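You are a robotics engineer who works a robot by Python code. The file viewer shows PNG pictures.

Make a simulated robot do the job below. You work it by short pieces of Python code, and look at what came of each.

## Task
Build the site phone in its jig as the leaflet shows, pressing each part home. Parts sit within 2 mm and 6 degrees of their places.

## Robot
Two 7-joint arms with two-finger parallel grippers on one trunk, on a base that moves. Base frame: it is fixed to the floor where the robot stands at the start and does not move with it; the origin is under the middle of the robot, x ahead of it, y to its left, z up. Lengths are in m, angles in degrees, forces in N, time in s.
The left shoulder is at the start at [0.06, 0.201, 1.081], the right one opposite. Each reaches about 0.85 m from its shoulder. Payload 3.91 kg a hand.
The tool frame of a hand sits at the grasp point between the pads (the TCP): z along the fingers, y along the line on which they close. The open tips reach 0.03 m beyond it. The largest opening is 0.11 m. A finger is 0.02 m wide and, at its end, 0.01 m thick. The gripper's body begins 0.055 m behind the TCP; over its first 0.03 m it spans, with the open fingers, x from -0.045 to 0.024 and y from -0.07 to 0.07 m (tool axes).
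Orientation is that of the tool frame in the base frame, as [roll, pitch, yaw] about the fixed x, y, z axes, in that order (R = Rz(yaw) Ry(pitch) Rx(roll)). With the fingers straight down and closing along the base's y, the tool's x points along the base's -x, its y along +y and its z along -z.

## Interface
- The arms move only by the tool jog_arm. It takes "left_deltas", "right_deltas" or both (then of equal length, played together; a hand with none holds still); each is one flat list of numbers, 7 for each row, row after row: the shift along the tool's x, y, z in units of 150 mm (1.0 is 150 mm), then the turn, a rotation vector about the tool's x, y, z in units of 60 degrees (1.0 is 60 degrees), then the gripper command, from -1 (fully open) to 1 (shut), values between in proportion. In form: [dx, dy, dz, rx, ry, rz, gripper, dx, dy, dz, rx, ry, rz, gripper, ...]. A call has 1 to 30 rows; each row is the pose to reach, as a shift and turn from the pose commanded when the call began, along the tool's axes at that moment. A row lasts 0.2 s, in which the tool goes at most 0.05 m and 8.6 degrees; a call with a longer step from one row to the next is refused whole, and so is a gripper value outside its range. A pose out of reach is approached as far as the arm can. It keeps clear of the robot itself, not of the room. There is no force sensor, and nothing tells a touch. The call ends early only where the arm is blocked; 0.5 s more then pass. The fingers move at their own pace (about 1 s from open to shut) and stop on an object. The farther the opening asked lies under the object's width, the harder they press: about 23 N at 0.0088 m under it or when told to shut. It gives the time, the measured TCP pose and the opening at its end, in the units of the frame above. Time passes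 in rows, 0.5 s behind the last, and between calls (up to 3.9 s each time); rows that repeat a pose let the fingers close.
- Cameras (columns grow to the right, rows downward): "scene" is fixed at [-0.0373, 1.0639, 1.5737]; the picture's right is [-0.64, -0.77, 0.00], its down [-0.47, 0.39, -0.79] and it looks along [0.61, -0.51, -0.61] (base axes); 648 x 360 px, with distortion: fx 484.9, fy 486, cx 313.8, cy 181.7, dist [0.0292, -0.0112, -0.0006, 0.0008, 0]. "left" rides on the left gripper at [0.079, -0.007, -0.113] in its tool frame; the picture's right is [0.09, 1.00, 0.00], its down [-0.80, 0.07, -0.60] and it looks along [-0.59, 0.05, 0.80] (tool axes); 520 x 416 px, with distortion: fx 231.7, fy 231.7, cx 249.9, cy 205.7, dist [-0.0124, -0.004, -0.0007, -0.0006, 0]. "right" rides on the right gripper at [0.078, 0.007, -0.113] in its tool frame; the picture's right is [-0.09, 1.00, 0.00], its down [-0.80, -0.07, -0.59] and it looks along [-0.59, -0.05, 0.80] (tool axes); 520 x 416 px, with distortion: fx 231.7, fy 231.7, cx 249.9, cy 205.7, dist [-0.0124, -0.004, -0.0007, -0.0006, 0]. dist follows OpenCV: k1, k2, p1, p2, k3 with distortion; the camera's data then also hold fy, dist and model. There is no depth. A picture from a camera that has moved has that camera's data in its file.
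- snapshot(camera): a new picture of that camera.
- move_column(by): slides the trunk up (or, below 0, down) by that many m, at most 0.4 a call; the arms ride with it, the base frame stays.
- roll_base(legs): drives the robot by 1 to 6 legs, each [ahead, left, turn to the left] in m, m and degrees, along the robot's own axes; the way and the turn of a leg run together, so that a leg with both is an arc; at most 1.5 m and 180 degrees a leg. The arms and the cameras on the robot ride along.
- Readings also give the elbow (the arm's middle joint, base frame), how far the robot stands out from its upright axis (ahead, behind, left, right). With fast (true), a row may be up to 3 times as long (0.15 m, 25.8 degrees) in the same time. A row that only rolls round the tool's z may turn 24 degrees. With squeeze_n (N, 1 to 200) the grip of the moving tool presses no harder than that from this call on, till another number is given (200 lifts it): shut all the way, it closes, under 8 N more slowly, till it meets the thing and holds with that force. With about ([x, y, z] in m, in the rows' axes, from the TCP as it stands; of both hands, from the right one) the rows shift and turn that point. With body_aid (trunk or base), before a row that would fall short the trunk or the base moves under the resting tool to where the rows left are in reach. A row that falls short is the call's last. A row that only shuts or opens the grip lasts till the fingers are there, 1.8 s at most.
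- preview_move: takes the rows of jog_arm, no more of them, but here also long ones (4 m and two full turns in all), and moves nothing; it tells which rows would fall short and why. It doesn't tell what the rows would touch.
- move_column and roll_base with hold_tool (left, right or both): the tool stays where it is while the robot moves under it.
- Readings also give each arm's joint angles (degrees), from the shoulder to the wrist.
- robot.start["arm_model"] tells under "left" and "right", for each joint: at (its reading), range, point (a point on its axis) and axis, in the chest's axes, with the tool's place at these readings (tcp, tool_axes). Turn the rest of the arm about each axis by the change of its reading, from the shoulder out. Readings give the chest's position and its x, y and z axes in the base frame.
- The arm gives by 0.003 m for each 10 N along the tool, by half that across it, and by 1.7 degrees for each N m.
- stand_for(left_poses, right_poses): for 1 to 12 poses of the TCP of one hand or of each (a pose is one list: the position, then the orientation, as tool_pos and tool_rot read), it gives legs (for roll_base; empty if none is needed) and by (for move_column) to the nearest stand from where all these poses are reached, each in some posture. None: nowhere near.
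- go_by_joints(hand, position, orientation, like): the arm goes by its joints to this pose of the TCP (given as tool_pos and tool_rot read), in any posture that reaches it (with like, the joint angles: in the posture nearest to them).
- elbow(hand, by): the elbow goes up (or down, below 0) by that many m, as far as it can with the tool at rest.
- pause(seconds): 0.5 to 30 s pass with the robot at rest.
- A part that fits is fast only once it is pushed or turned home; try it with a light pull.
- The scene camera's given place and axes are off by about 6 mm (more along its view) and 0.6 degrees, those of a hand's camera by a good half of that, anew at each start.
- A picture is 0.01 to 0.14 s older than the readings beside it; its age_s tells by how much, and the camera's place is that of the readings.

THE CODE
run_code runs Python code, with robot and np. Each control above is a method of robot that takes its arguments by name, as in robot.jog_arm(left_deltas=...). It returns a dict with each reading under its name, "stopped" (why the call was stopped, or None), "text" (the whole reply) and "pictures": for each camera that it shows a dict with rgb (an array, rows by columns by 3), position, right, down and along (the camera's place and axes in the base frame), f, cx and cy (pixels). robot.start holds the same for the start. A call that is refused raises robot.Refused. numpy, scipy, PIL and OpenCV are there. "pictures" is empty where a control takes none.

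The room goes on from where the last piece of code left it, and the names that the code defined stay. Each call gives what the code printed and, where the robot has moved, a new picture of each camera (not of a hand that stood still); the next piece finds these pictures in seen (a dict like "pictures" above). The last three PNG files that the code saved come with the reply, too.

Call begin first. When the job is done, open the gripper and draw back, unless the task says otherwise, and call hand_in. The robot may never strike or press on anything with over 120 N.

Request:
begin()

```text
The code runs in /workdir/runs/start0.
time: 0.0
left_tool_pos: [0.294, 0.4563, 1.1038]
left_tool_rot: [-179.9, -0.1, 180.0]
left_grip_width: 0.1098
left_joint angles: [30.8, -4.8, -3.3, 101.3, -17.6, 72.7, -30.5]
left_elbow: [0.0349, 0.3017, 1.4033]
right_tool_pos: [0.4432, 0.0426, 1.0927]
right_tool_rot: [179.9, -0.1, 180.0]
right_grip_width: 0.11
right_joint angles: [-31.0, 39.0, 11.8, 78.9, -22.9, 77.5, 49.1]
right_elbow: [0.2403, -0.1864, 1.3634]
trunk travel left (down, up): [-0.525, 0.065]
robot x, y, heading: [0.0007, 0.0033, 0.0]
stands out: [0.496, 0.287, 0.526, 0.296]
chest position: [0.0022, 0.0016, 1.0802]
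chest axes: [[1.0, 0.0, -0.0014], [0.0, 1.0, -0.001], [0.0014, 0.001, 1.0]]
at 0 s; pictures: scene, right, left
```

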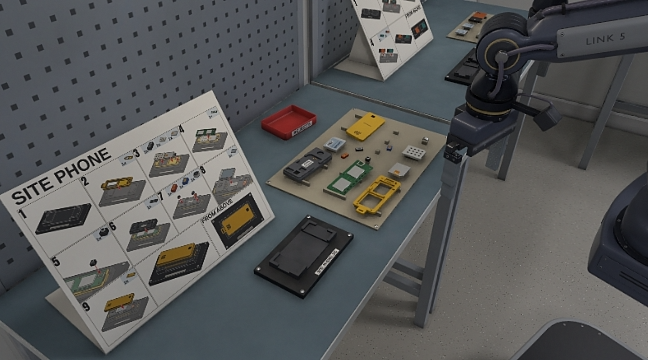

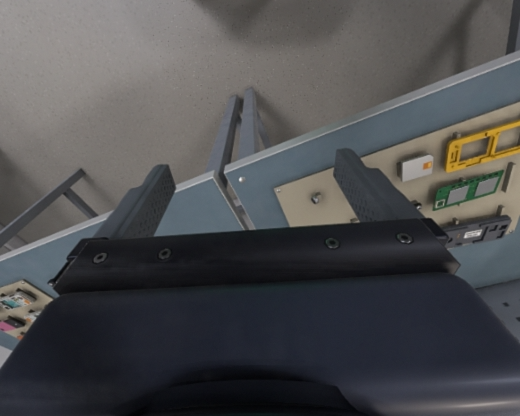

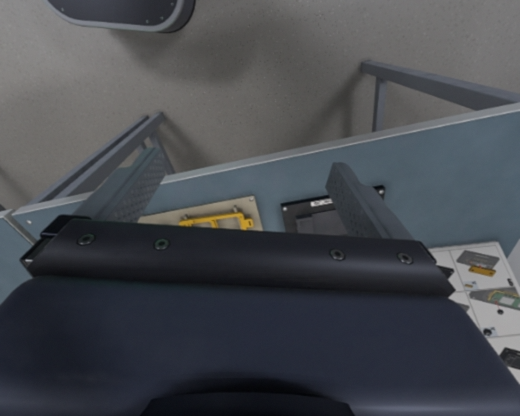

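```python
import numpy as np, cv2, json
from PIL import Image
s=robot.start
print(s.keys())
for k,v in s.items():
    if k not in('pictures','text'): print(k,v)
for c,p in s['pictures'].items():
    print(c,{k:v for k,v in p.items() if k!='rgb'})
im=Image.fromarray(s['pictures']['scene']['rgb'])
im.crop((0,80,290,360)).resize((1160,1120),Image.LANCZOS).save('a.png')
im.crop((240,90,460,310)).resize((1100,1100),Image.LANCZOS).save('b.png')
```

```text
dict_keys(['stopped', 'text', 'time', 'left_tool_pos', 'left_tool_rot', 'left_grip_width', 'left_joint angles', 'left_elbow', 'right_tool_pos', 'right_tool_rot', 'right_grip_width', 'right_joint angles', 'right_elbow', 'trunk travel left (down, up)', 'robot x, y, heading', 'stands out', 'chest position', 'chest axes', 'pictures', 'arm_model'])
stopped None
time 0.0
left_tool_pos [0.294, 0.4563, 1.1038]
left_tool_rot [-179.9, -0.1, 180.0]
left_grip_width 0.1098
left_joint angles [30.8, -4.8, -3.3, 101.3, -17.6, 72.7, -30.5]
left_elbow [0.0349, 0.3017, 1.4033]
right_tool_pos [0.4432, 0.0426, 1.0927]
right_tool_rot [179.9, -0.1, 180.0]
right_grip_width 0.11
right_joint angles [-31.0, 39.0, 11.8, 78.9, -22.9, 77.5, 49.1]
right_elbow [0.2403, -0.1864, 1.3634]
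trunk travel left (down, up) [-0.525, 0.065]
robot x, y, heading [0.0007, 0.0033, 0.0]
stands out [0.496, 0.287, 0.526, 0.296]
chest position [0.0022, 0.0016, 1.0802]
chest axes [[1.0, 0.0, -0.0014], [0.0, 1.0, -0.001], [0.0014, 0.001, 1.0]]
arm_model {'left': {'at': [30.8, -4.77, -3.33, 101.26, -17.57, 72.69, -30.48], 'range': [[-129.0, 129.0], [-84.0, 118.0], [-147.0, 147.0], [2.0, 152.0], [-164.0, 164.0], [-115.0, 115.0], [-172.0, 172.0]], 'point': [[0.0587, 0.1453, -0.1507], [0.0585, 0.2003, 0.0005], [0.0511, 0.2308, 0.0969], [0.0339, 0.302, 0.3219], [0.1161, 0.3503, 0.2924], [0.2908, 0.4531, 0.2297], [0.2909, 0.4532, 0.1597]], 'axis': [[-0.0013, 0.3419, 0.9397], [-0.5116, 0.8072, -0.2944], [0.0728, -0.3007, -0.9509], [-0.5605, 0.7763, -0.2884], [-0.8233, -0.4846, 0.2957], [-0.5073, 0.8618, 0.0], [-0.0017, -0.001, 1.0]], 'slides': [False, False, False, False, False, False, False], 'tcp': [0.2911, 0.4534, 0.0247], 'tool_axes': [[-1.0, 0.0, -0.0017], [0.0, 1.0, 0.001], [0.0017, 0.001, -1.0]]}, 'right': {'at': [-31.02, 39.04, 11.81, 78.92, -22.94, 77.51, 49.07], 'range': [[-129.0, 129.0], [-84.0, 118.0], [-147.0, 147.0], [2.0, 152.0], [-164.0, 164.0], [-115.0, 115.0], [-172.0, 172.0]], 'point': [[0.0587, -0.1472, -0.151], [0.0585, -0.2025, 0.0001], [0.1131, -0.1987, 0.0855], [0.2405, -0.1898, 0.2846], [0.3044, -0.1161, 0.2632], [0.4402, 0.0405, 0.2178], [0.4403, 0.0406, 0.1478]], 'axis': [[0.0013, 0.3439, -0.939], [-0.5158, 0.8047, 0.294], [0.5386, 0.0377, 0.8418], [-0.6412, 0.6664, 0.3804], [0.6399, 0.738, -0.2142], [-0.7556, 0.655, -0.0004], [0.0016, 0.0013, -1.0]], 'slides': [False, False, False, False, False, False, False], 'tcp': [0.4405, 0.0408, 0.0128], 'tool_axes': [[-1.0, -0.0001, -0.0016], [-0.0001, 1.0, 0.0012], [0.0016, 0.0013, -1.0]]}}
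scene {'position': array([-0.0373,  1.0639,  1.5737]), 'right': array([-0.6404, -0.7681,  0.    ]), 'down': array([-0.4678,  0.39  , -0.7931]), 'along': array([ 0.6092, -0.5079, -0.6091]), 'f': 484.9, 'cx': 313.8, 'cy': 181.7, 'fy': 486.0, 'dist': array([ 0.0292, -0.0112, -0.0006,  0.0008,  0.    ]), 'model': 'radial', 'age_s': 0.033}
right {'position': array([0.3658, 0.0499, 1.2058]), 'right': array([ 0.0872,  0.9962, -0.0013]), 'down': array([ 0.8023, -0.0695,  0.5929]), 'along': array([ 0.5906, -0.0527, -0.8052]), 'f': 231.7, 'cx': 249.9, 'cy': 205.7, 'fy': 231.7, 'dist': array([-0.0124, -0.004 , -0.0007, -0.0006,  0.    ]), 'model': 'radial', 'age_s': 0.054}
left {'position': array([0.2155, 0.4488, 1.2171]), 'right': array([-0.0894,  0.996 ,  0.    ]), 'down': array([0.8011, 0.0718, 0.5941]), 'along': array([ 0.5917,  0.0531, -0.8044]), 'f': 231.7, 'cx': 249.9, 'cy': 205.7, 'fy': 231.7, 'dist': array([-0.0124, -0.004 , -0.0007, -0.0006,  0.    ]), 'model': 'radial', 'age_s': 0.028}
at 0 s; pictures: a.png, b.png
```

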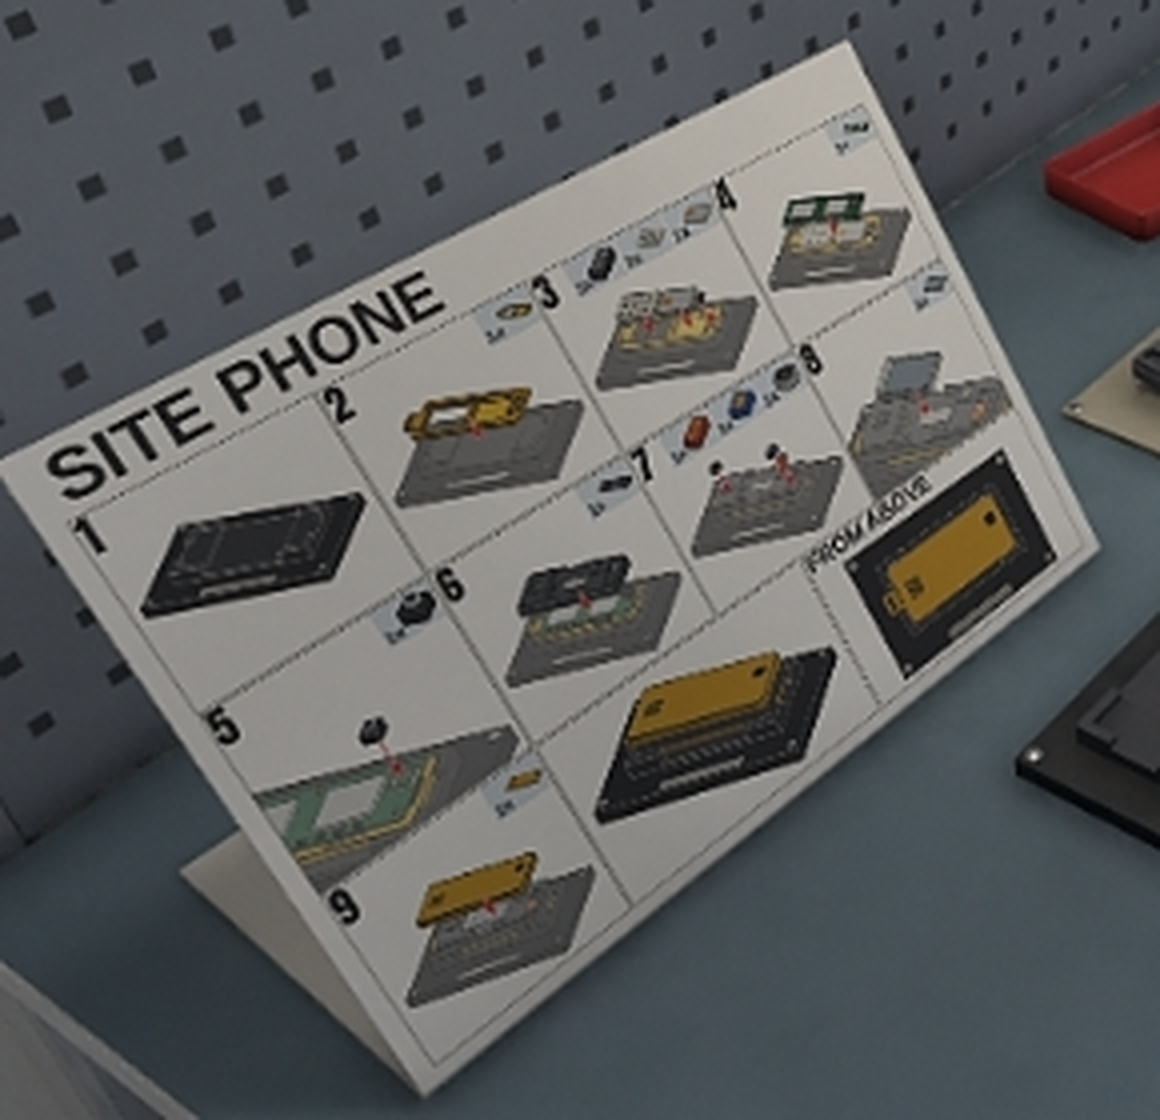

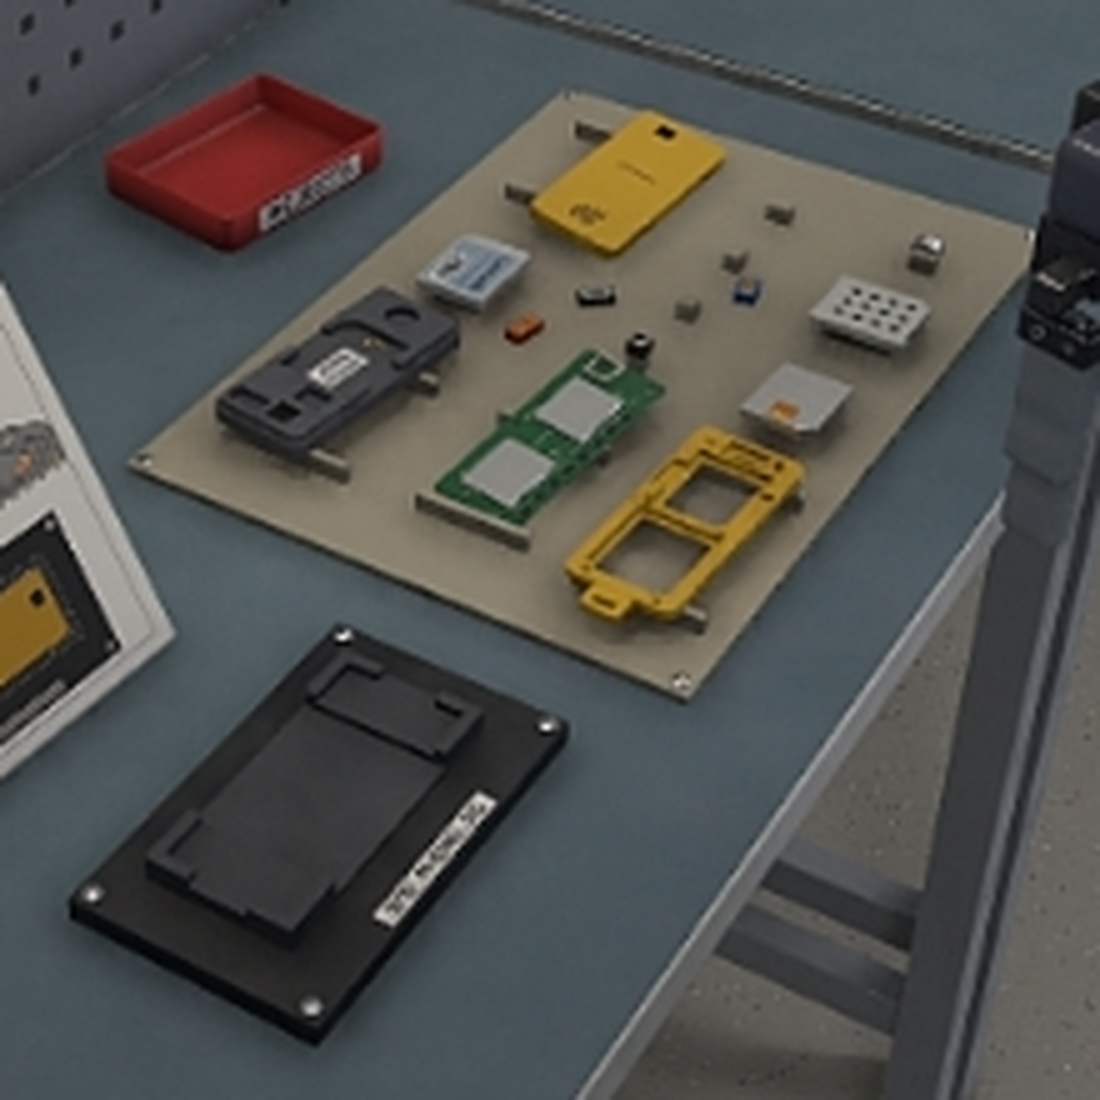

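```python
import time
from scipy.spatial.transform import Rotation as Rot
np.set_printoptions(precision=4,suppress=True,linewidth=150)
def K(p): return np.array([[p['f'],0,p['cx']],[0,p.get('fy',p['f']),p['cy']],[0,0,1.]])
def camR(p):
    M=np.array([p['right'],p['down'],p['along']]).T
    U,S,Vt=np.linalg.svd(M); return U@Vt
def ray(p,uv):
    n=cv2.undistortPoints(np.array(uv,float).reshape(-1,1,2),K(p),np.array(p['dist'],float)).reshape(-1,2)
    d=np.c_[n,np.ones(len(n))]@camR(p).T
    d/=np.linalg.norm(d,axis=1)[:,None]
    return d if np.ndim(uv)>1 else d[0]
def onz(p,uv,z):
    d=ray(p,uv); o=np.array(p['position'])
    if d.ndim==1: return o+d*(z-o[2])/d[2]
    return o+d*((z-o[2])/d[:,2])[:,None]
def proj(p,X):
    X=np.array(X,float); one=X.ndim==1
    Xc=(X.reshape(-1,3)-p['position'])@camR(p)
    x=Xc[:,0]/Xc[:,2]; y=Xc[:,1]/Xc[:,2]; k1,k2,p1,p2,k3=p['dist']
    r2=x*x+y*y; r2c=np.minimum(r2,4); f=1+k1*r2c+k2*r2c**2
    u=(x*f+2*p1*x*y+p2*(r2+2*x*x))*p['f']+p['cx']; v=(y*f+p1*(r2+2*y*y)+2*p2*x*y)*p.get('fy',p['f'])+p['cy']
    uv=np.c_[u,v]
    return uv[0] if one else uv
def tri(obs):
    A=np.zeros((3,3));b=np.zeros(3)
    for p,uv in obs:
        d=ray(p,uv);M=np.eye(3)-np.outer(d,d);A+=M;b+=M@np.array(p['position'])
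    X=np.linalg.solve(A,b)
    return X,[np.round(proj(p,X)-np.array(uv),1) for p,uv in obs]
P0=s['pictures']
print(tri([(P0['scene'],(446,137)),(P0['right'],(279,189))]))
print(tri([(P0['scene'],(425.5,140)),(P0['right'],(316,198))]))
print(tri([(P0['scene'],(349.5,235)),(P0['left'],(285,207))]))
print(tri([(P0['scene'],(302,291.5)),(P0['left'],(381,189))]))
```

```text
(array([0.584 , 0.0811, 0.8715]), [array([0.8, 0.9]), array([0.4, 1.9])])
(array([0.6035, 0.1438, 0.8782]), [array([0.7, 1. ]), array([0.3, 1.9])])
(array([0.4738, 0.5382, 0.8696]), [array([1.2, 1.9]), array([-0.2,  2.4])])
(array([0.4216, 0.7053, 0.8669]), [array([1.8, 2.5]), array([-0.2,  3.1])])
at 0 s; pictures: none, as the robot has not moved
```

```python
sc=P0['scene']
for n,uv in dict(matA=(267,183),matB=(352,108),matC=(447,137),matD=(378,230),jigA=(254,273),jigB=(307,215),jigC=(354,236),jigD=(303,298),leafA=(106,354),leafB=(275,217),leafback=(45,298),edge1=(330,345),edge2=(437,194),tray=(289,125),wall1=(0,297),wall2=(300,92)).items():
    print(n,onz(sc,uv,0.86))
e=onz(P0['left'],[(170,175),(500,108)],0.86);print(e, np.degrees(np.arctan2(*(e[1]-e[0])[[1,0]])))
e=onz(P0['right'],[(230,165),(500,56)],0.86);print(e, np.degrees(np.arctan2(*(e[1]-e[0])[[1,0]])))
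help(robot.jog_arm)
print([a for a in dir(robot) if not a.startswith('_')])
```

```text
matA [0.7447 0.5586 0.86  ]
matB [0.8818 0.1481 0.86  ]
matC [0.597  0.0607 0.86  ]
matD [0.4587 0.4717 0.86  ]
jigA [0.5279 0.7437 0.86  ]
jigB [0.5932 0.5579 0.86  ]
jigC [0.4782 0.5238 0.86  ]
jigD [0.4199 0.7086 0.86  ]
leafA [0.5387 1.0291 0.86  ]
leafB [0.6333 0.6163 0.86  ]
leafback [0.7237 1.0706 0.86  ]
edge1 [0.3144 0.7354 0.86  ]
edge2 [0.4562 0.2781 0.86  ]
tray [0.9249 0.3537 0.86  ]
wall1 [0.7788 1.1324 0.86  ]
wall2 [1.063  0.2036 0.86  ]
[[0.4243 0.3274 0.86  ]
 [0.2648 0.8281 0.86  ]] 107.66953060546065
[[0.534  0.002  0.86  ]
 [0.4098 0.3682 0.86  ]] 108.7224528887121
Help on function call in module __main__:

call(**given)

['Refused', 'start']
at 0 s; pictures: none, as the robot has not moved
```

```python
TH=np.radians(18.2)
Rt=Rot.from_euler('z',TH).as_matrix()
def toT(X): return np.array(X)@Rt
def frT(X): return np.array(X)@Rt.T
print('leg',toT(onz(sc,(420,326),0)),toT(onz(P0['left'],(160,114),0)),toT(onz(P0['left'],(364,68),0)),toT(onz(P0['right'],(243,92),0)))
print('base edge',onz(sc,[(520,352),(545,323),(575,319),(620,335)],0.25),onz(P0['left'],[(45,0),(100,27),(170,30),(195,5)],0.25))
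Image.fromarray(P0['left']['rgb']).resize((1040,832),Image.LANCZOS).save('a.png')
Image.fromarray(P0['scene']['rgb']).resize((1296,720),Image.LANCZOS).save('b.png')
```

```text
leg [ 0.5573 -0.1628  0.    ] [ 0.5553 -0.1571  0.    ] [0.5775 0.8404 0.    ] [ 0.5486 -0.1836  0.    ]
base edge [[ 0.2267  0.0227  0.25  ]
 [ 0.2337 -0.1341  0.25  ]
 [ 0.1804 -0.2233  0.25  ]
 [ 0.0616 -0.2732  0.25  ]] [[ 0.1733 -0.2109  0.25  ]
 [ 0.2333 -0.0517  0.25  ]
 [ 0.2232  0.1814  0.25  ]
 [ 0.1509  0.2677  0.25  ]]
at 0 s; pictures: a.png, b.png
```

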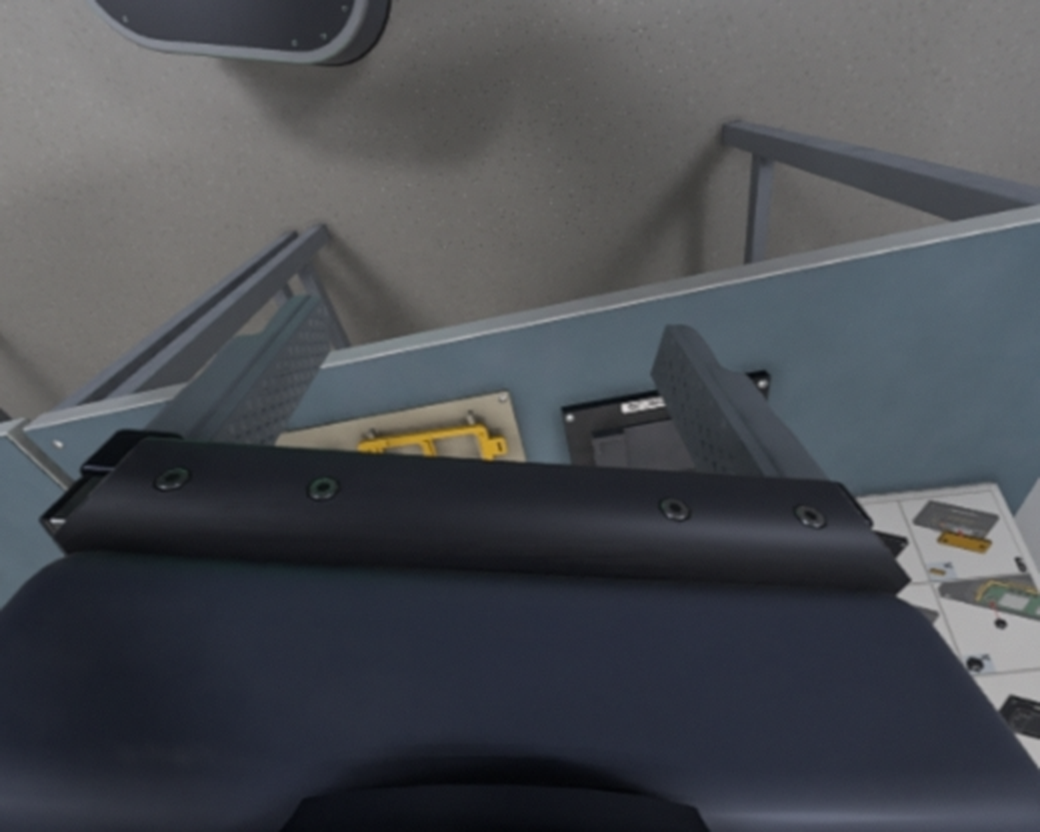

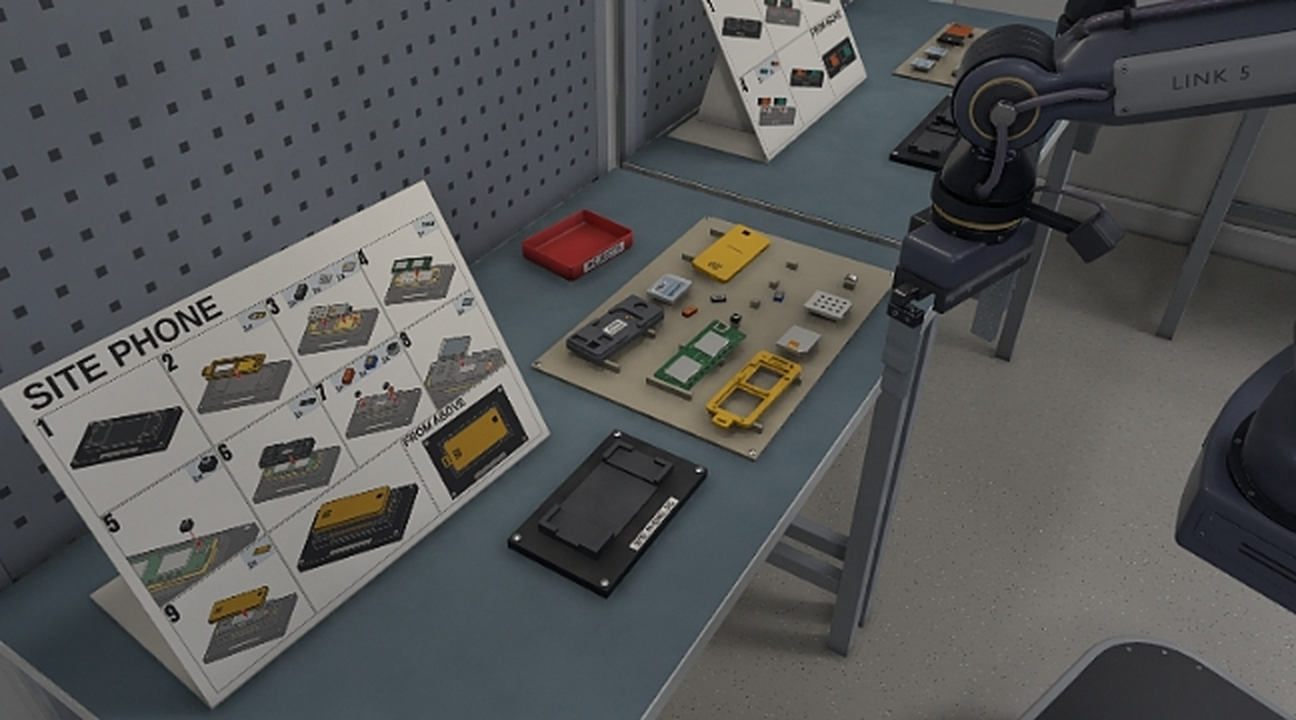

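```python
from scipy.spatial.transform import Slerp
ST=dict(robot.start); CMD={}; GR={'left':0.11,'right':0.11}; LAST={}
def rpy2R(r): return Rot.from_euler('xyz',r,degrees=True).as_matrix()
def R2rpy(R): return Rot.from_matrix(R).as_euler('xyz',degrees=True)
def upd(r):
    global LAST
    LAST=r
    for k,v in r.items():
        if k not in('pictures',): ST[k]=v
    if r.get('stopped'): print('STOPPED:',r['stopped'])
    return r
def meas(h): return np.array(ST[h+'_tool_pos'],float),rpy2R(ST[h+'_tool_rot'])
def sync(h=None):
    for k in ([h] if h else ['left','right']): CMD[k]=meas(k)
sync()
def show(h=None):
    for k in ([h] if h else ['left','right']):
        p,R=meas(k); print(k,'T',toT(p),'rpyT',np.round(R2rpy(Rt.T@R),1),'w',ST[k+'_grip_width'],'q',ST[k+'_joint angles'],'cmd-meas mm',np.round(toT(CMD[k][0]-p)*1000,1))
r=upd(robot.roll_base(legs=[[0,0,18.2],[0.0,0.27,0],[0.21,0,0]]))
print(r['text']); sync(); show()
```

```text
time: 4.5
left_tool_pos: [0.2495, 0.8509, 1.1031]
left_tool_rot: [-179.9, 0.0, -162.2]
left_grip_width: 0.1098
left_joint angles: [30.8, -4.7, -3.3, 101.2, -17.6, 72.8, -30.4]
left_elbow: [0.0499, 0.6285, 1.4028]
right_tool_pos: [0.5174, 0.5037, 1.0923]
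right_tool_rot: [-179.9, -0.1, -162.3]
right_grip_width: 0.11
right_joint angles: [-31.0, 39.1, 11.8, 78.8, -22.9, 77.6, 49.0]
right_elbow: [0.3969, 0.2207, 1.3635]
trunk travel left (down, up): [-0.525, 0.065]
robot x, y, heading: [0.109, 0.3258, 17.8]
stands out: [0.497, 0.287, 0.526, 0.296]
chest position: [0.1096, 0.3287, 1.0809]
chest axes: [[0.9524, 0.3047, -0.0017], [-0.3047, 0.9524, -0.001], [0.0013, 0.0015, 1.0]]
left T [0.5028 0.7304 1.1031] rpyT [-179.9    0.   179.6] w 0.1098 q [30.8, -4.7, -3.3, 101.2, -17.6, 72.8, -30.4] cmd-meas mm [0. 0. 0.]
right T [0.6488 0.3169 1.0923] rpyT [-179.9   -0.1  179.5] w 0.11 q [-31.0, 39.1, 11.8, 78.8, -22.9, 77.6, 49.0] cmd-meas mm [0. 0. 0.]
at 5 s; pictures: scene, right, left
```

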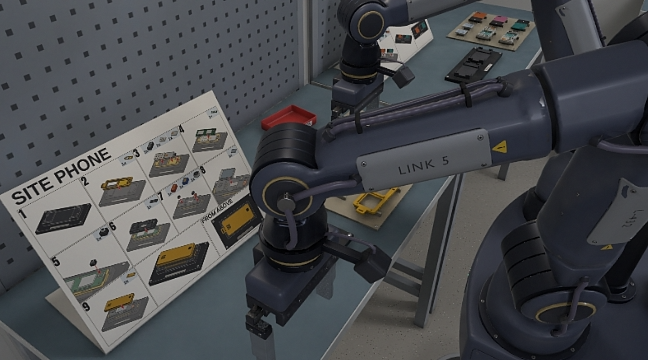

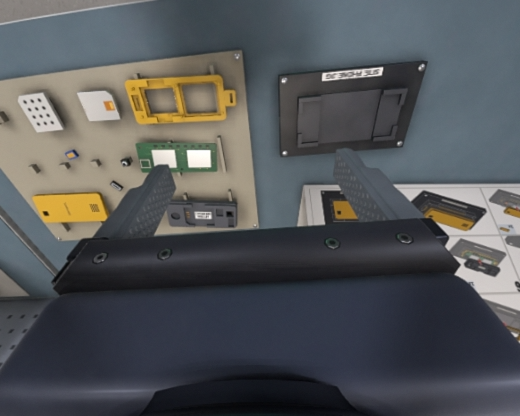

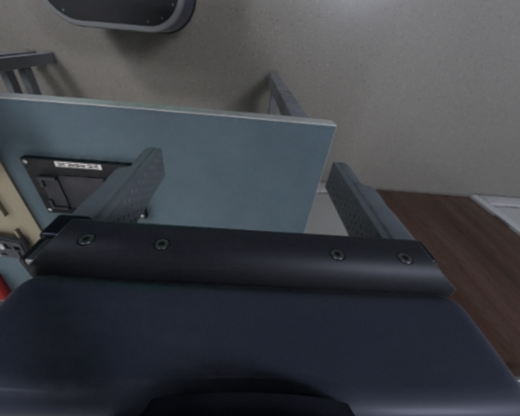

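```python
def picT(p):
    q=dict(p)
    for k in('position','right','down','along'): q[k]=toT(p[k])
    return q
def measT(h):
    p,R=meas(h); return toT(p),Rt.T@R
def cmdT(h):
    p,R=CMD[h]; return toT(p),Rt.T@R
def w2g(w): return float(np.clip(1-w/0.055,-1,1))
def Rdown(yaw=0,pitch=0,roll=0):
    # fingers down, camera on the robot's side; pitch>0: fingers lean ahead
    return Rot.from_euler('z',yaw,degrees=True).as_matrix()@Rot.from_euler('y',-pitch,degrees=True).as_matrix()@Rot.from_euler('x',roll,degrees=True).as_matrix()@np.diag([-1.,1,-1])
def rows_for(h,way,v=0.03,w=7.0,hold=0):
    p0,R0=cmdT(h); rows=[]; pa,Ra=p0,R0; poses=[]
    for (pb,Rb,g) in way:
        pb=pa if pb is None else np.array(pb,float); Rb=Ra if Rb is None else Rb
        rv=Rot.from_matrix(Ra.T@Rb).as_rotvec()
        n=max(1,int(np.ceil(max(np.linalg.norm(pb-pa)/v,np.degrees(np.linalg.norm(rv))/w)-1e-9)))
        for i in range(1,n+1):
            poses.append((pa+(pb-pa)*i/n,Ra@Rot.from_rotvec(rv*i/n).as_matrix(),g))
        pa,Ra=pb,Rb
    poses+= [poses[-1]]*hold
    return poses
def enc(h,poses):
    p0,R0=cmdT(h); out=[]
    for p,R,g in poses:
        out+=list(R0.T@(p-p0)/0.15)+list(np.degrees(Rot.from_matrix(R0.T@R).as_rotvec())/60)+[w2g(g)]
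    return [float(x) for x in out]
def play(h,poses,**kw):
    for i in range(0,len(poses),30):
        ch=poses[i:i+30]
        r=upd(robot.jog_arm(**{h+'_deltas':enc(h,ch)},**kw))
        GR[h]=ch[-1][2]
        if r.get('stopped'):
            print(r['text']); sync(h); return False
        CMD[h]=(frT(ch[-1][0]),Rt@ch[-1][1])
    return True
def move(h,p=None,R=None,g=None,v=0.03,w=7.0,hold=0,**kw):
    return play(h,rows_for(h,[(p,R,GR[h] if g is None else g)],v,w,hold),**kw)
def prev(h,p,R):
    r=robot.preview_move(**{h+'_deltas':enc(h,[(np.array(p,float),R,GR[h])])}); return r['text']
DB=[]
def snap(c,tag=''):
    r=robot.snapshot(camera=c); p=picT(r['pictures'][c]); p['cam']=c; p['tag']=tag
    for k,v in r.items():
        if k!='pictures': ST[k]=v
    if c!='scene': p['tool']=measT(c); p['w']=ST[c+'_grip_width']
    p['tools']={k:measT(k) for k in('left','right')}
    p['id']=len(DB); DB.append(p); return p
scT=picT(sc)
A=onz(scT,(106.5,354),0.862);B=onz(scT,(275,217),0.862)
ex=(B-A)/np.linalg.norm(B-A); d=ray(scT,(212.3,90)); o=scT['position']
t=((B-o)@ex)/(d@ex); C=o+t*d
ey=(C-B)/np.linalg.norm(C-B)
print(A,B,C,np.linalg.norm(B-A),np.linalg.norm(C-B),np.degrees(np.arcsin(ey[2])))
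r=robot.snapshot(camera='right');print(r.keys());print(r['text'])
```

```text
[0.831  0.8095 0.862 ] [0.7927 0.3894 0.862 ] [0.942  0.3759 1.1229] 0.42180107282660384 0.3008985759764923 60.11577304670264
dict_keys(['stopped', 'text', 'taken', 'pictures'])
taken
at 5 s; pictures: none, as the robot has not moved
```

```python
LO=A+ey*0.299; LX=ex; LY=-ey; LN=np.cross(ex,ey); print(LN)
def Lpt(a,b): return LO+LX*a+LY*b
move('right',[0.70,0.08,1.03],Rdown(0))
Rl=Rdown(-5,45)
p=Lpt(0.21,0.11)+LN*0.13; print(p)
print(prev('left',p,Rl))
move('left',p,Rl); show()
def rect(p,O,X,Y,w,h,res,interp=cv2.INTER_CUBIC):
    a,b=np.meshgrid(np.arange(int(w/res))*res,np.arange(int(h/res))*res)
    Pw=O+a.reshape(-1,1)*X+b.reshape(-1,1)*Y
    uv=proj(p,Pw).reshape(a.shape+(2,)).astype(np.float32)
    return cv2.remap(p['rgb'],uv[...,0],uv[...,1],interp)
def sv(a,n): Image.fromarray(np.clip(a,0,255).astype(np.uint8)).save(n)
p=snap('left'); sv(rect(p,Lpt(-0.01,-0.01),LX,LY,0.44,0.32,0.0004),'a.png')
```

```text
[-0.8635  0.0786  0.4982]
[0.7935 0.6021 1.0906]
every row is in reach
left T [0.7942 0.6012 1.0919] rpyT [179.9  44.7 174.9] w 0.1098 q [15.6, 17.8, 5.2, 96.1, -13.2, 19.9, -13.7] cmd-meas mm [-0.7  0.8 -1.3]
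right T [0.6986 0.0775 1.0295] rpyT [179.9  -0.3 180. ] w 0.11 q [-4.2, 29.4, 4.9, 89.9, -24.4, 66.1, 19.1] cmd-meas mm [1.4 2.5 0.5]
at 10 s; pictures: scene, right, left, a.png
```

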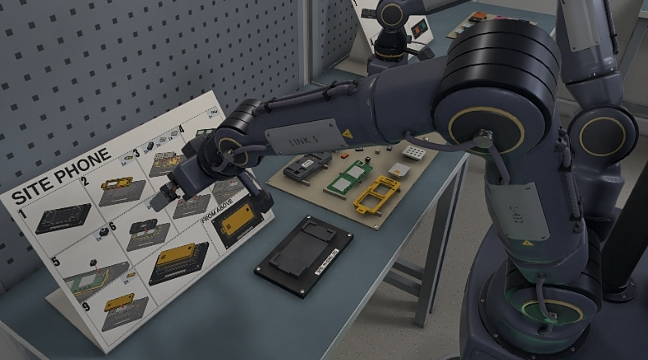

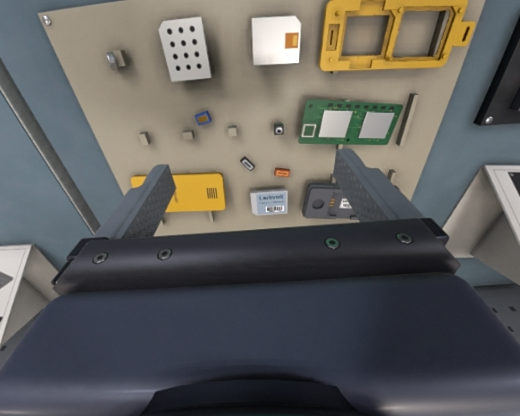

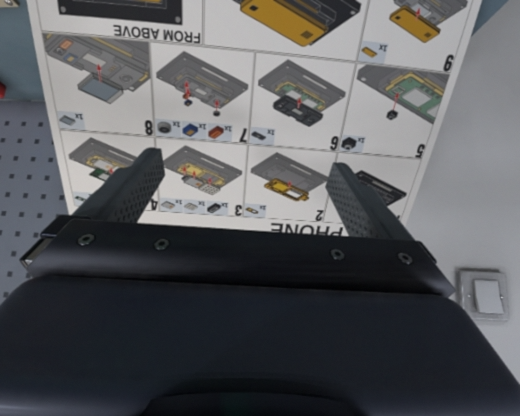

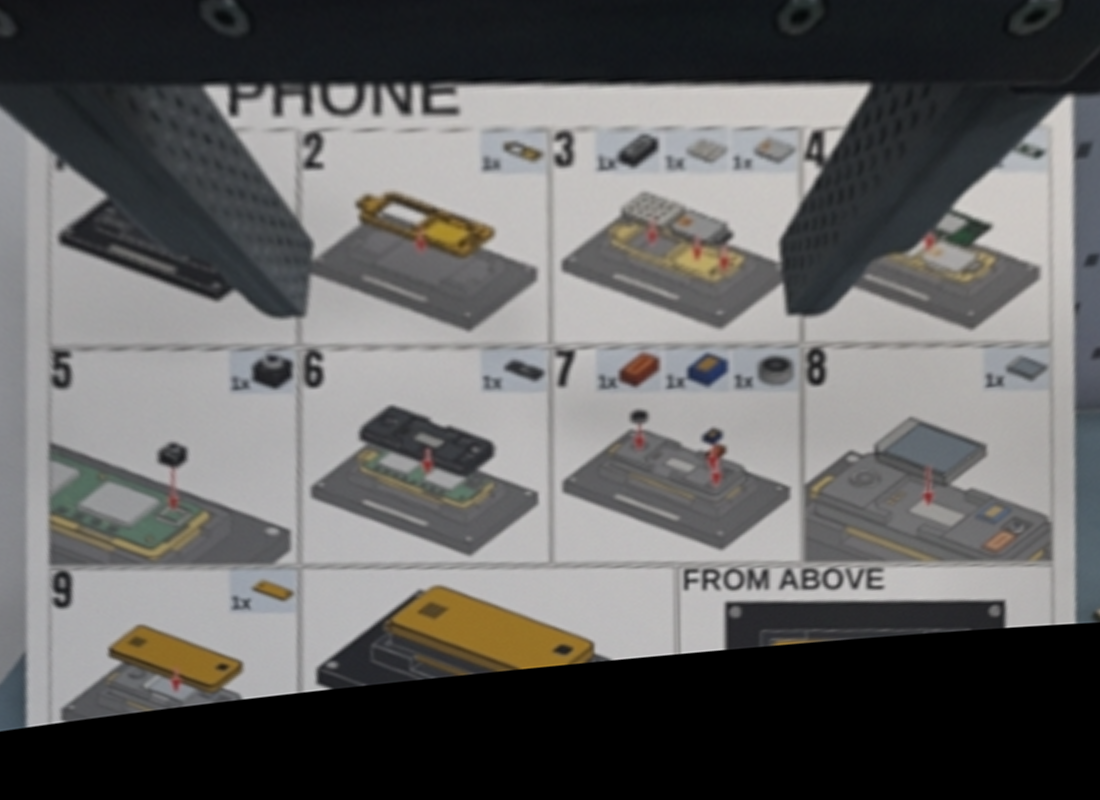

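```python
def Rleaf(pitch): return Rdown(-5.2,pitch)
def leafview(a,b,pitch=60,clear=0.03,off=0.025):
    R=Rleaf(pitch)
    # camera so that the point lies 'off' on the finger side of the tool-z ray from the camera
    best=None
    tips=np.array([[0.01,0,0.03],[-0.01,0,0.03]])
    cam=np.array([0.079,-0.007,-0.113])
    dmin=min(((t-cam)@R.T)@LN for t in tips)
    D=clear-dmin
    d=R@np.array([-0.19,0.0,1.0]); 
    c=Lpt(a,b)-d*(D/-(d@LN))
    return c-R@cam,R
LV={}
for n,(a,b) in {'2':(0.16,0.085),'3':(0.26,0.085),'4':(0.36,0.085)}.items():
    p,R=leafview(a,b); print(p,prev('left',p,R))
    move('left',p,R,v=0.02); LV[n]=snap('left','leaf'+n)
show('left')
for n,(a,b) in {'2':(0.16,0.085),'3':(0.26,0.085),'4':(0.36,0.085)}.items():
    sv(rect(LV[n],Lpt(a-0.06,b-0.05),LX,LY,0.12,0.10,0.00012),f'l{n}.png')
```

```text
[0.8944 0.6501 1.1175] every row is in reach
[0.8853 0.5505 1.1175] every row is in reach
[0.8763 0.4509 1.1175] every row is in reach
left T [0.8762 0.4488 1.1179] rpyT [-179.8   59.6  175. ] w 0.1098 q [-29.2, 32.9, -30.7, 91.8, -1.8, 0.3, -2.6] cmd-meas mm [ 0.1  2.1 -0.4]
at 16 s; pictures: scene, left, l2.png, l3.png, l4.png
```

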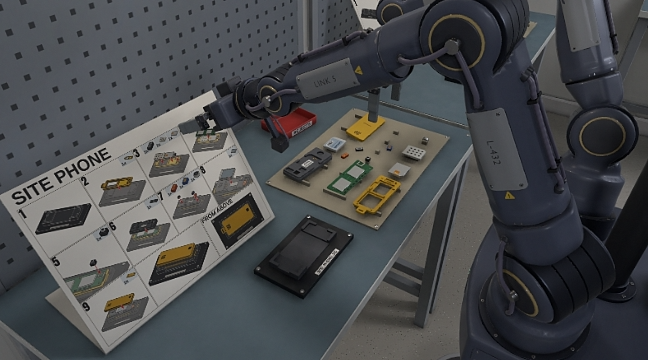

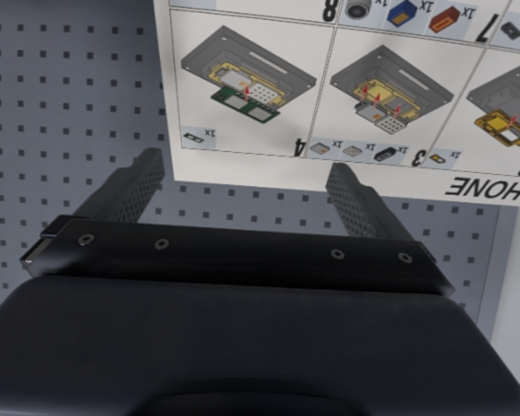

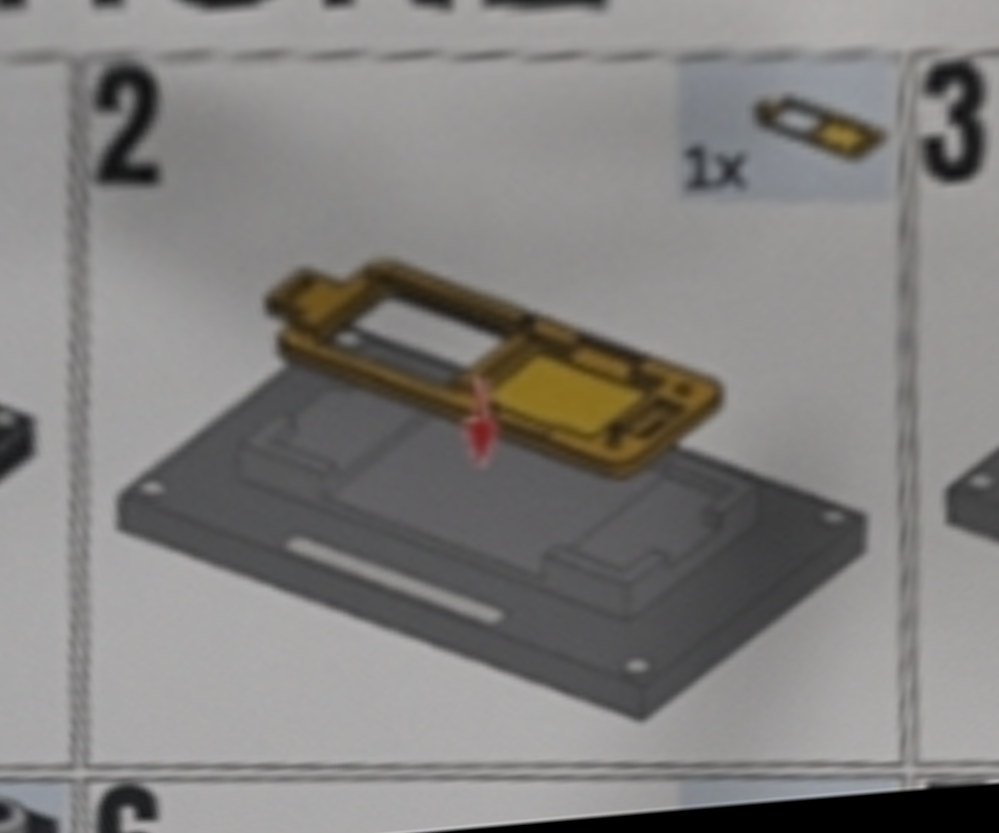

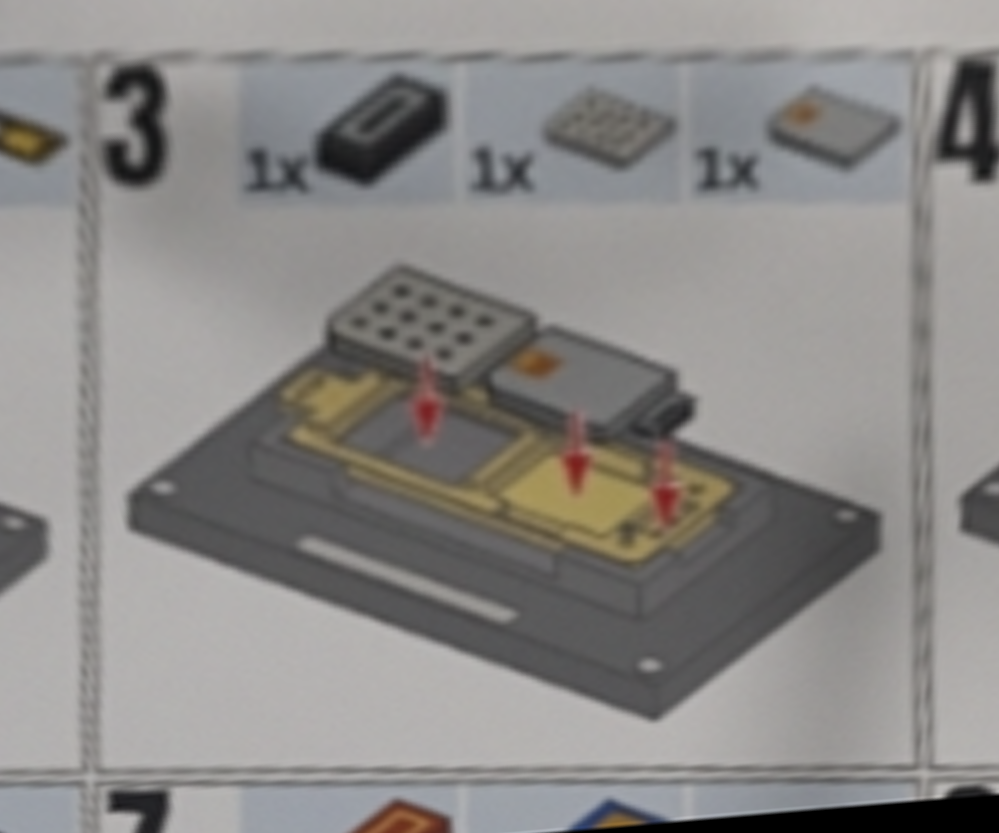

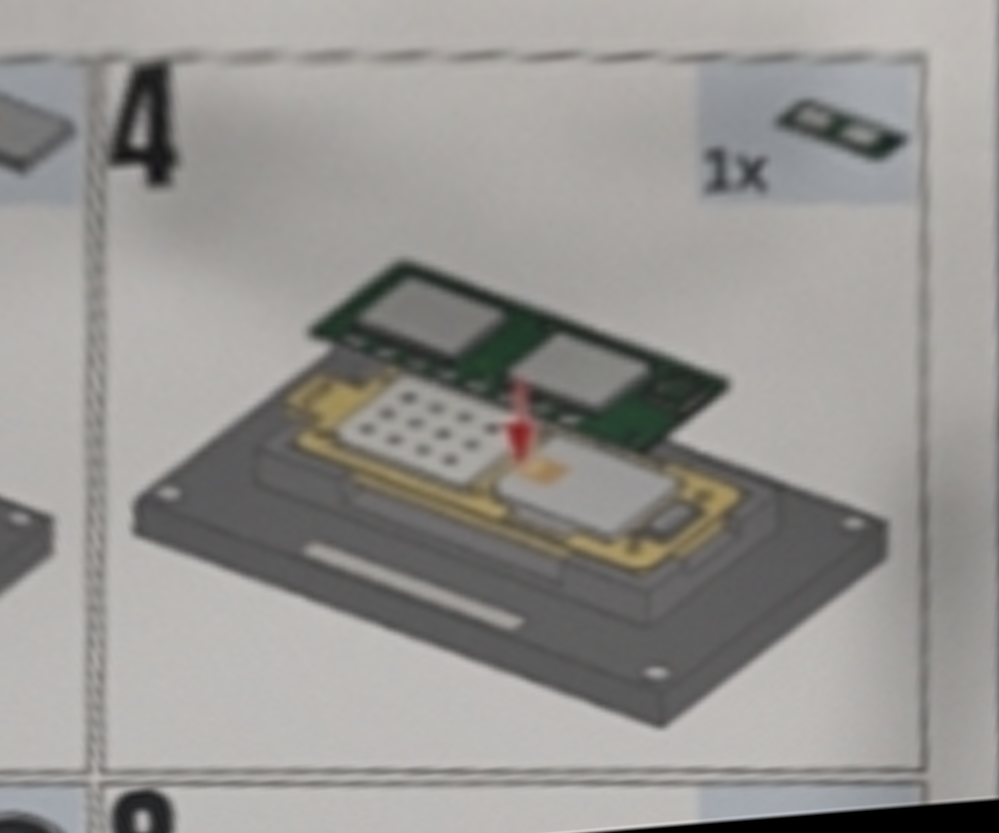

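```python
pan={'8':(0.36,0.175),'7':(0.26,0.175),'6':(0.16,0.175),'5':(0.06,0.175)}
for n,(a,b) in pan.items():
    p,R=leafview(a,b,pitch=55); print(p,prev('left',p,R))
    move('left',p,R,v=0.02); LV[n]=snap('left','leaf'+n)
show('left')
for n in '678':
    a,b=pan[n]
    sv(rect(LV[n],Lpt(a-0.06,b-0.05),LX,LY,0.12,0.10,0.00012),f'l{n}.png')
```

```text
[0.8332 0.4548 1.0438] every row is in reach
[0.8423 0.5544 1.0438] every row is in reach
[0.8514 0.654  1.0438] every row is in reach
[0.8604 0.7536 1.0438] every row is in reach
left T [0.8597 0.7525 1.0465] rpyT [-179.7   54.9  174.9] w 0.1098 q [56.2, 41.4, 45.6, 74.0, -24.1, 20.4, -30.1] cmd-meas mm [ 0.7  1.1 -2.7]
at 22 s; pictures: scene, left, l6.png, l7.png, l8.png
```

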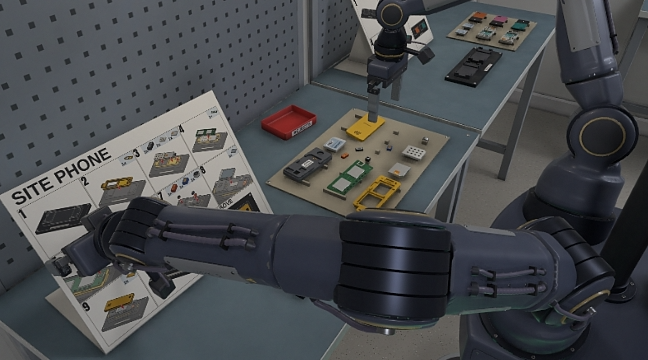

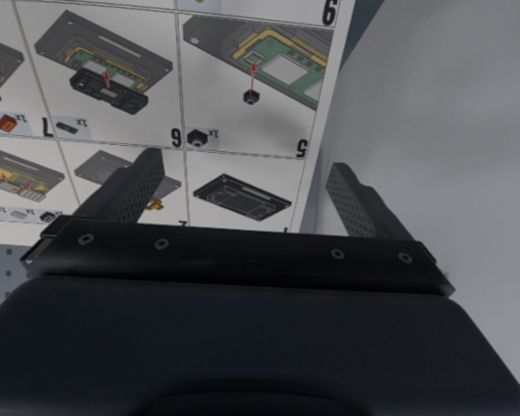

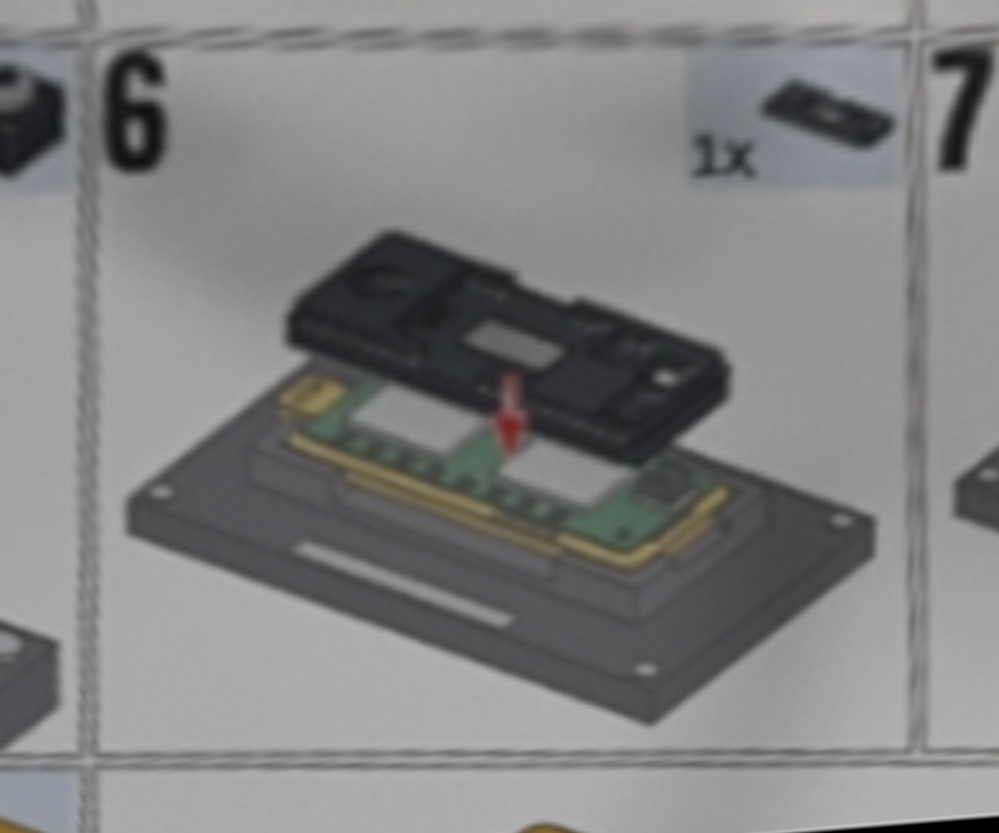

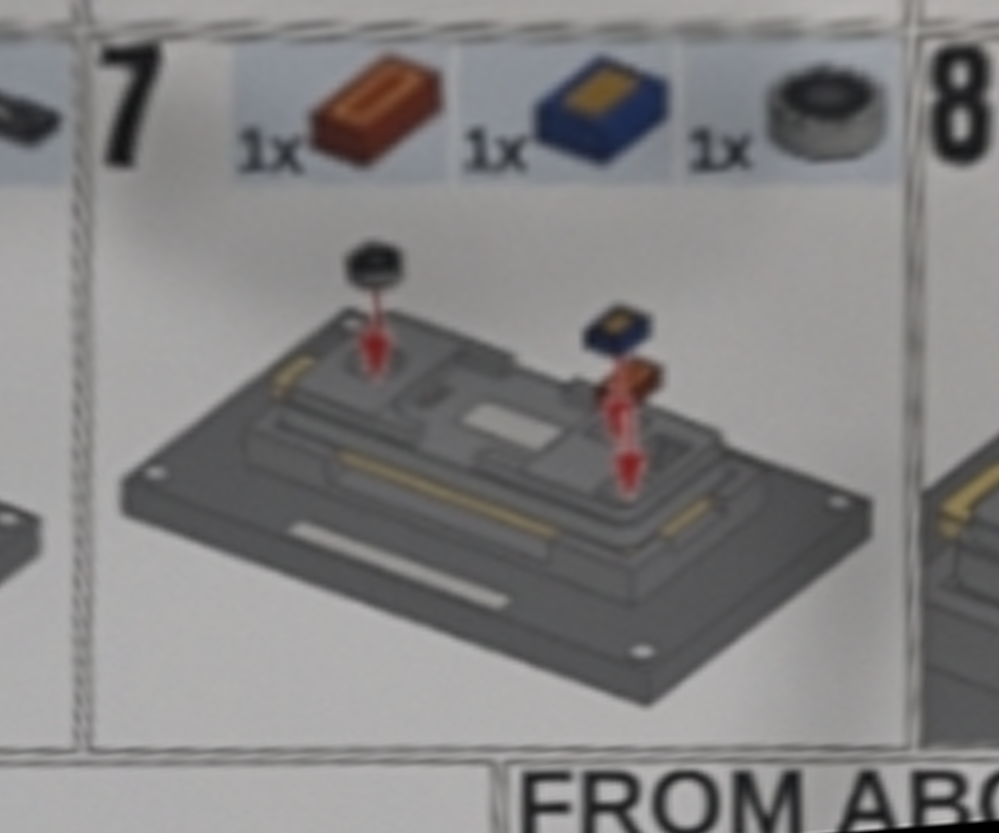

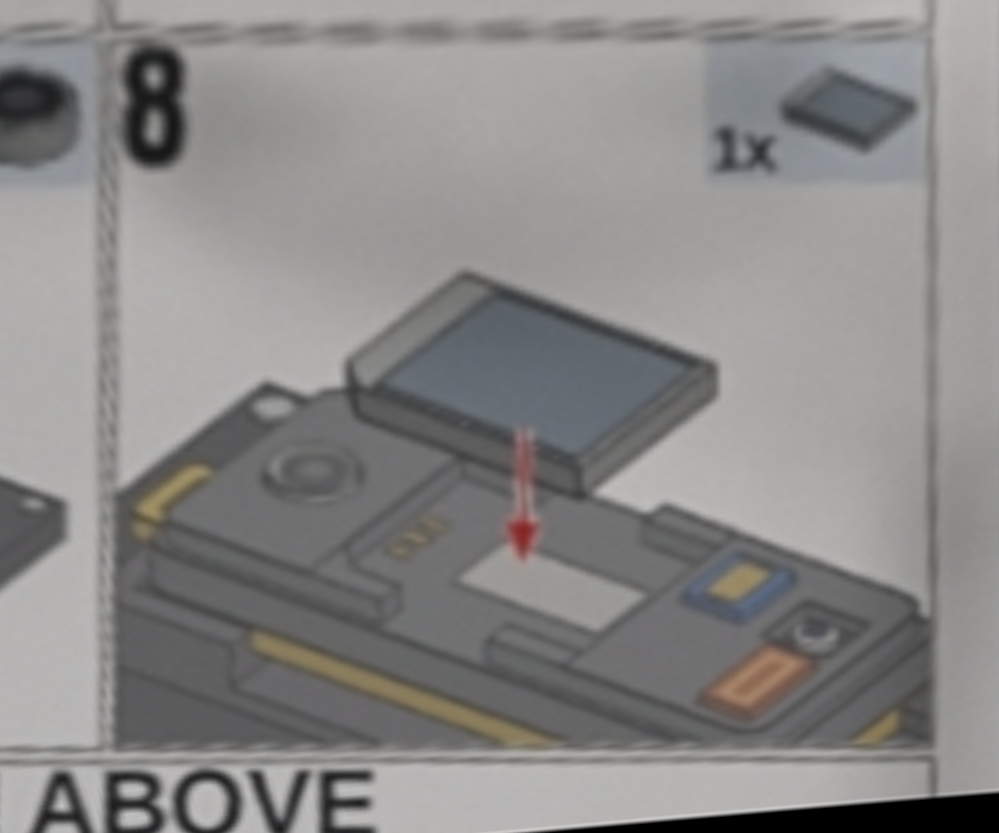

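```python
pan2={'9':(0.075,0.255),'F':(0.19,0.255),'A':(0.33,0.255)}
for n,(a,b) in pan2.items():
    p,R=leafview(a,b,pitch=42); print(p,prev('left',p,R))
    move('left',p,R,v=0.02); LV[n]=snap('left','leaf'+n)
show('left')
a1=rect(LV['5'],Lpt(0.0,0.125),LX,LY,0.12,0.10,0.00015)
a2=rect(LV['9'],Lpt(0.0,0.21),LX,LY,0.12,0.10,0.00015)
sv(np.hstack([a1,a2]),'a.png')
sv(rect(LV['F'],Lpt(0.10,0.21),LX,LY,0.17,0.10,0.00014),'b.png')
sv(rect(LV['A'],Lpt(0.25,0.21),LX,LY,0.17,0.10,0.00014),'c.png')
```

```text
[0.8257 0.7417 0.9872] every row is in reach
[0.8152 0.6272 0.9872] every row is in reach
[0.8025 0.4878 0.9872] every row is in reach
left T [0.8007 0.4859 0.988 ] rpyT [180.   42.1 174.8] w 0.1098 q [-17.3, 33.6, -22.8, 104.0, -31.7, 2.4, 21.6] cmd-meas mm [ 1.8  1.8 -0.8]
at 28 s; pictures: scene, left, a.png, b.png, c.png
```

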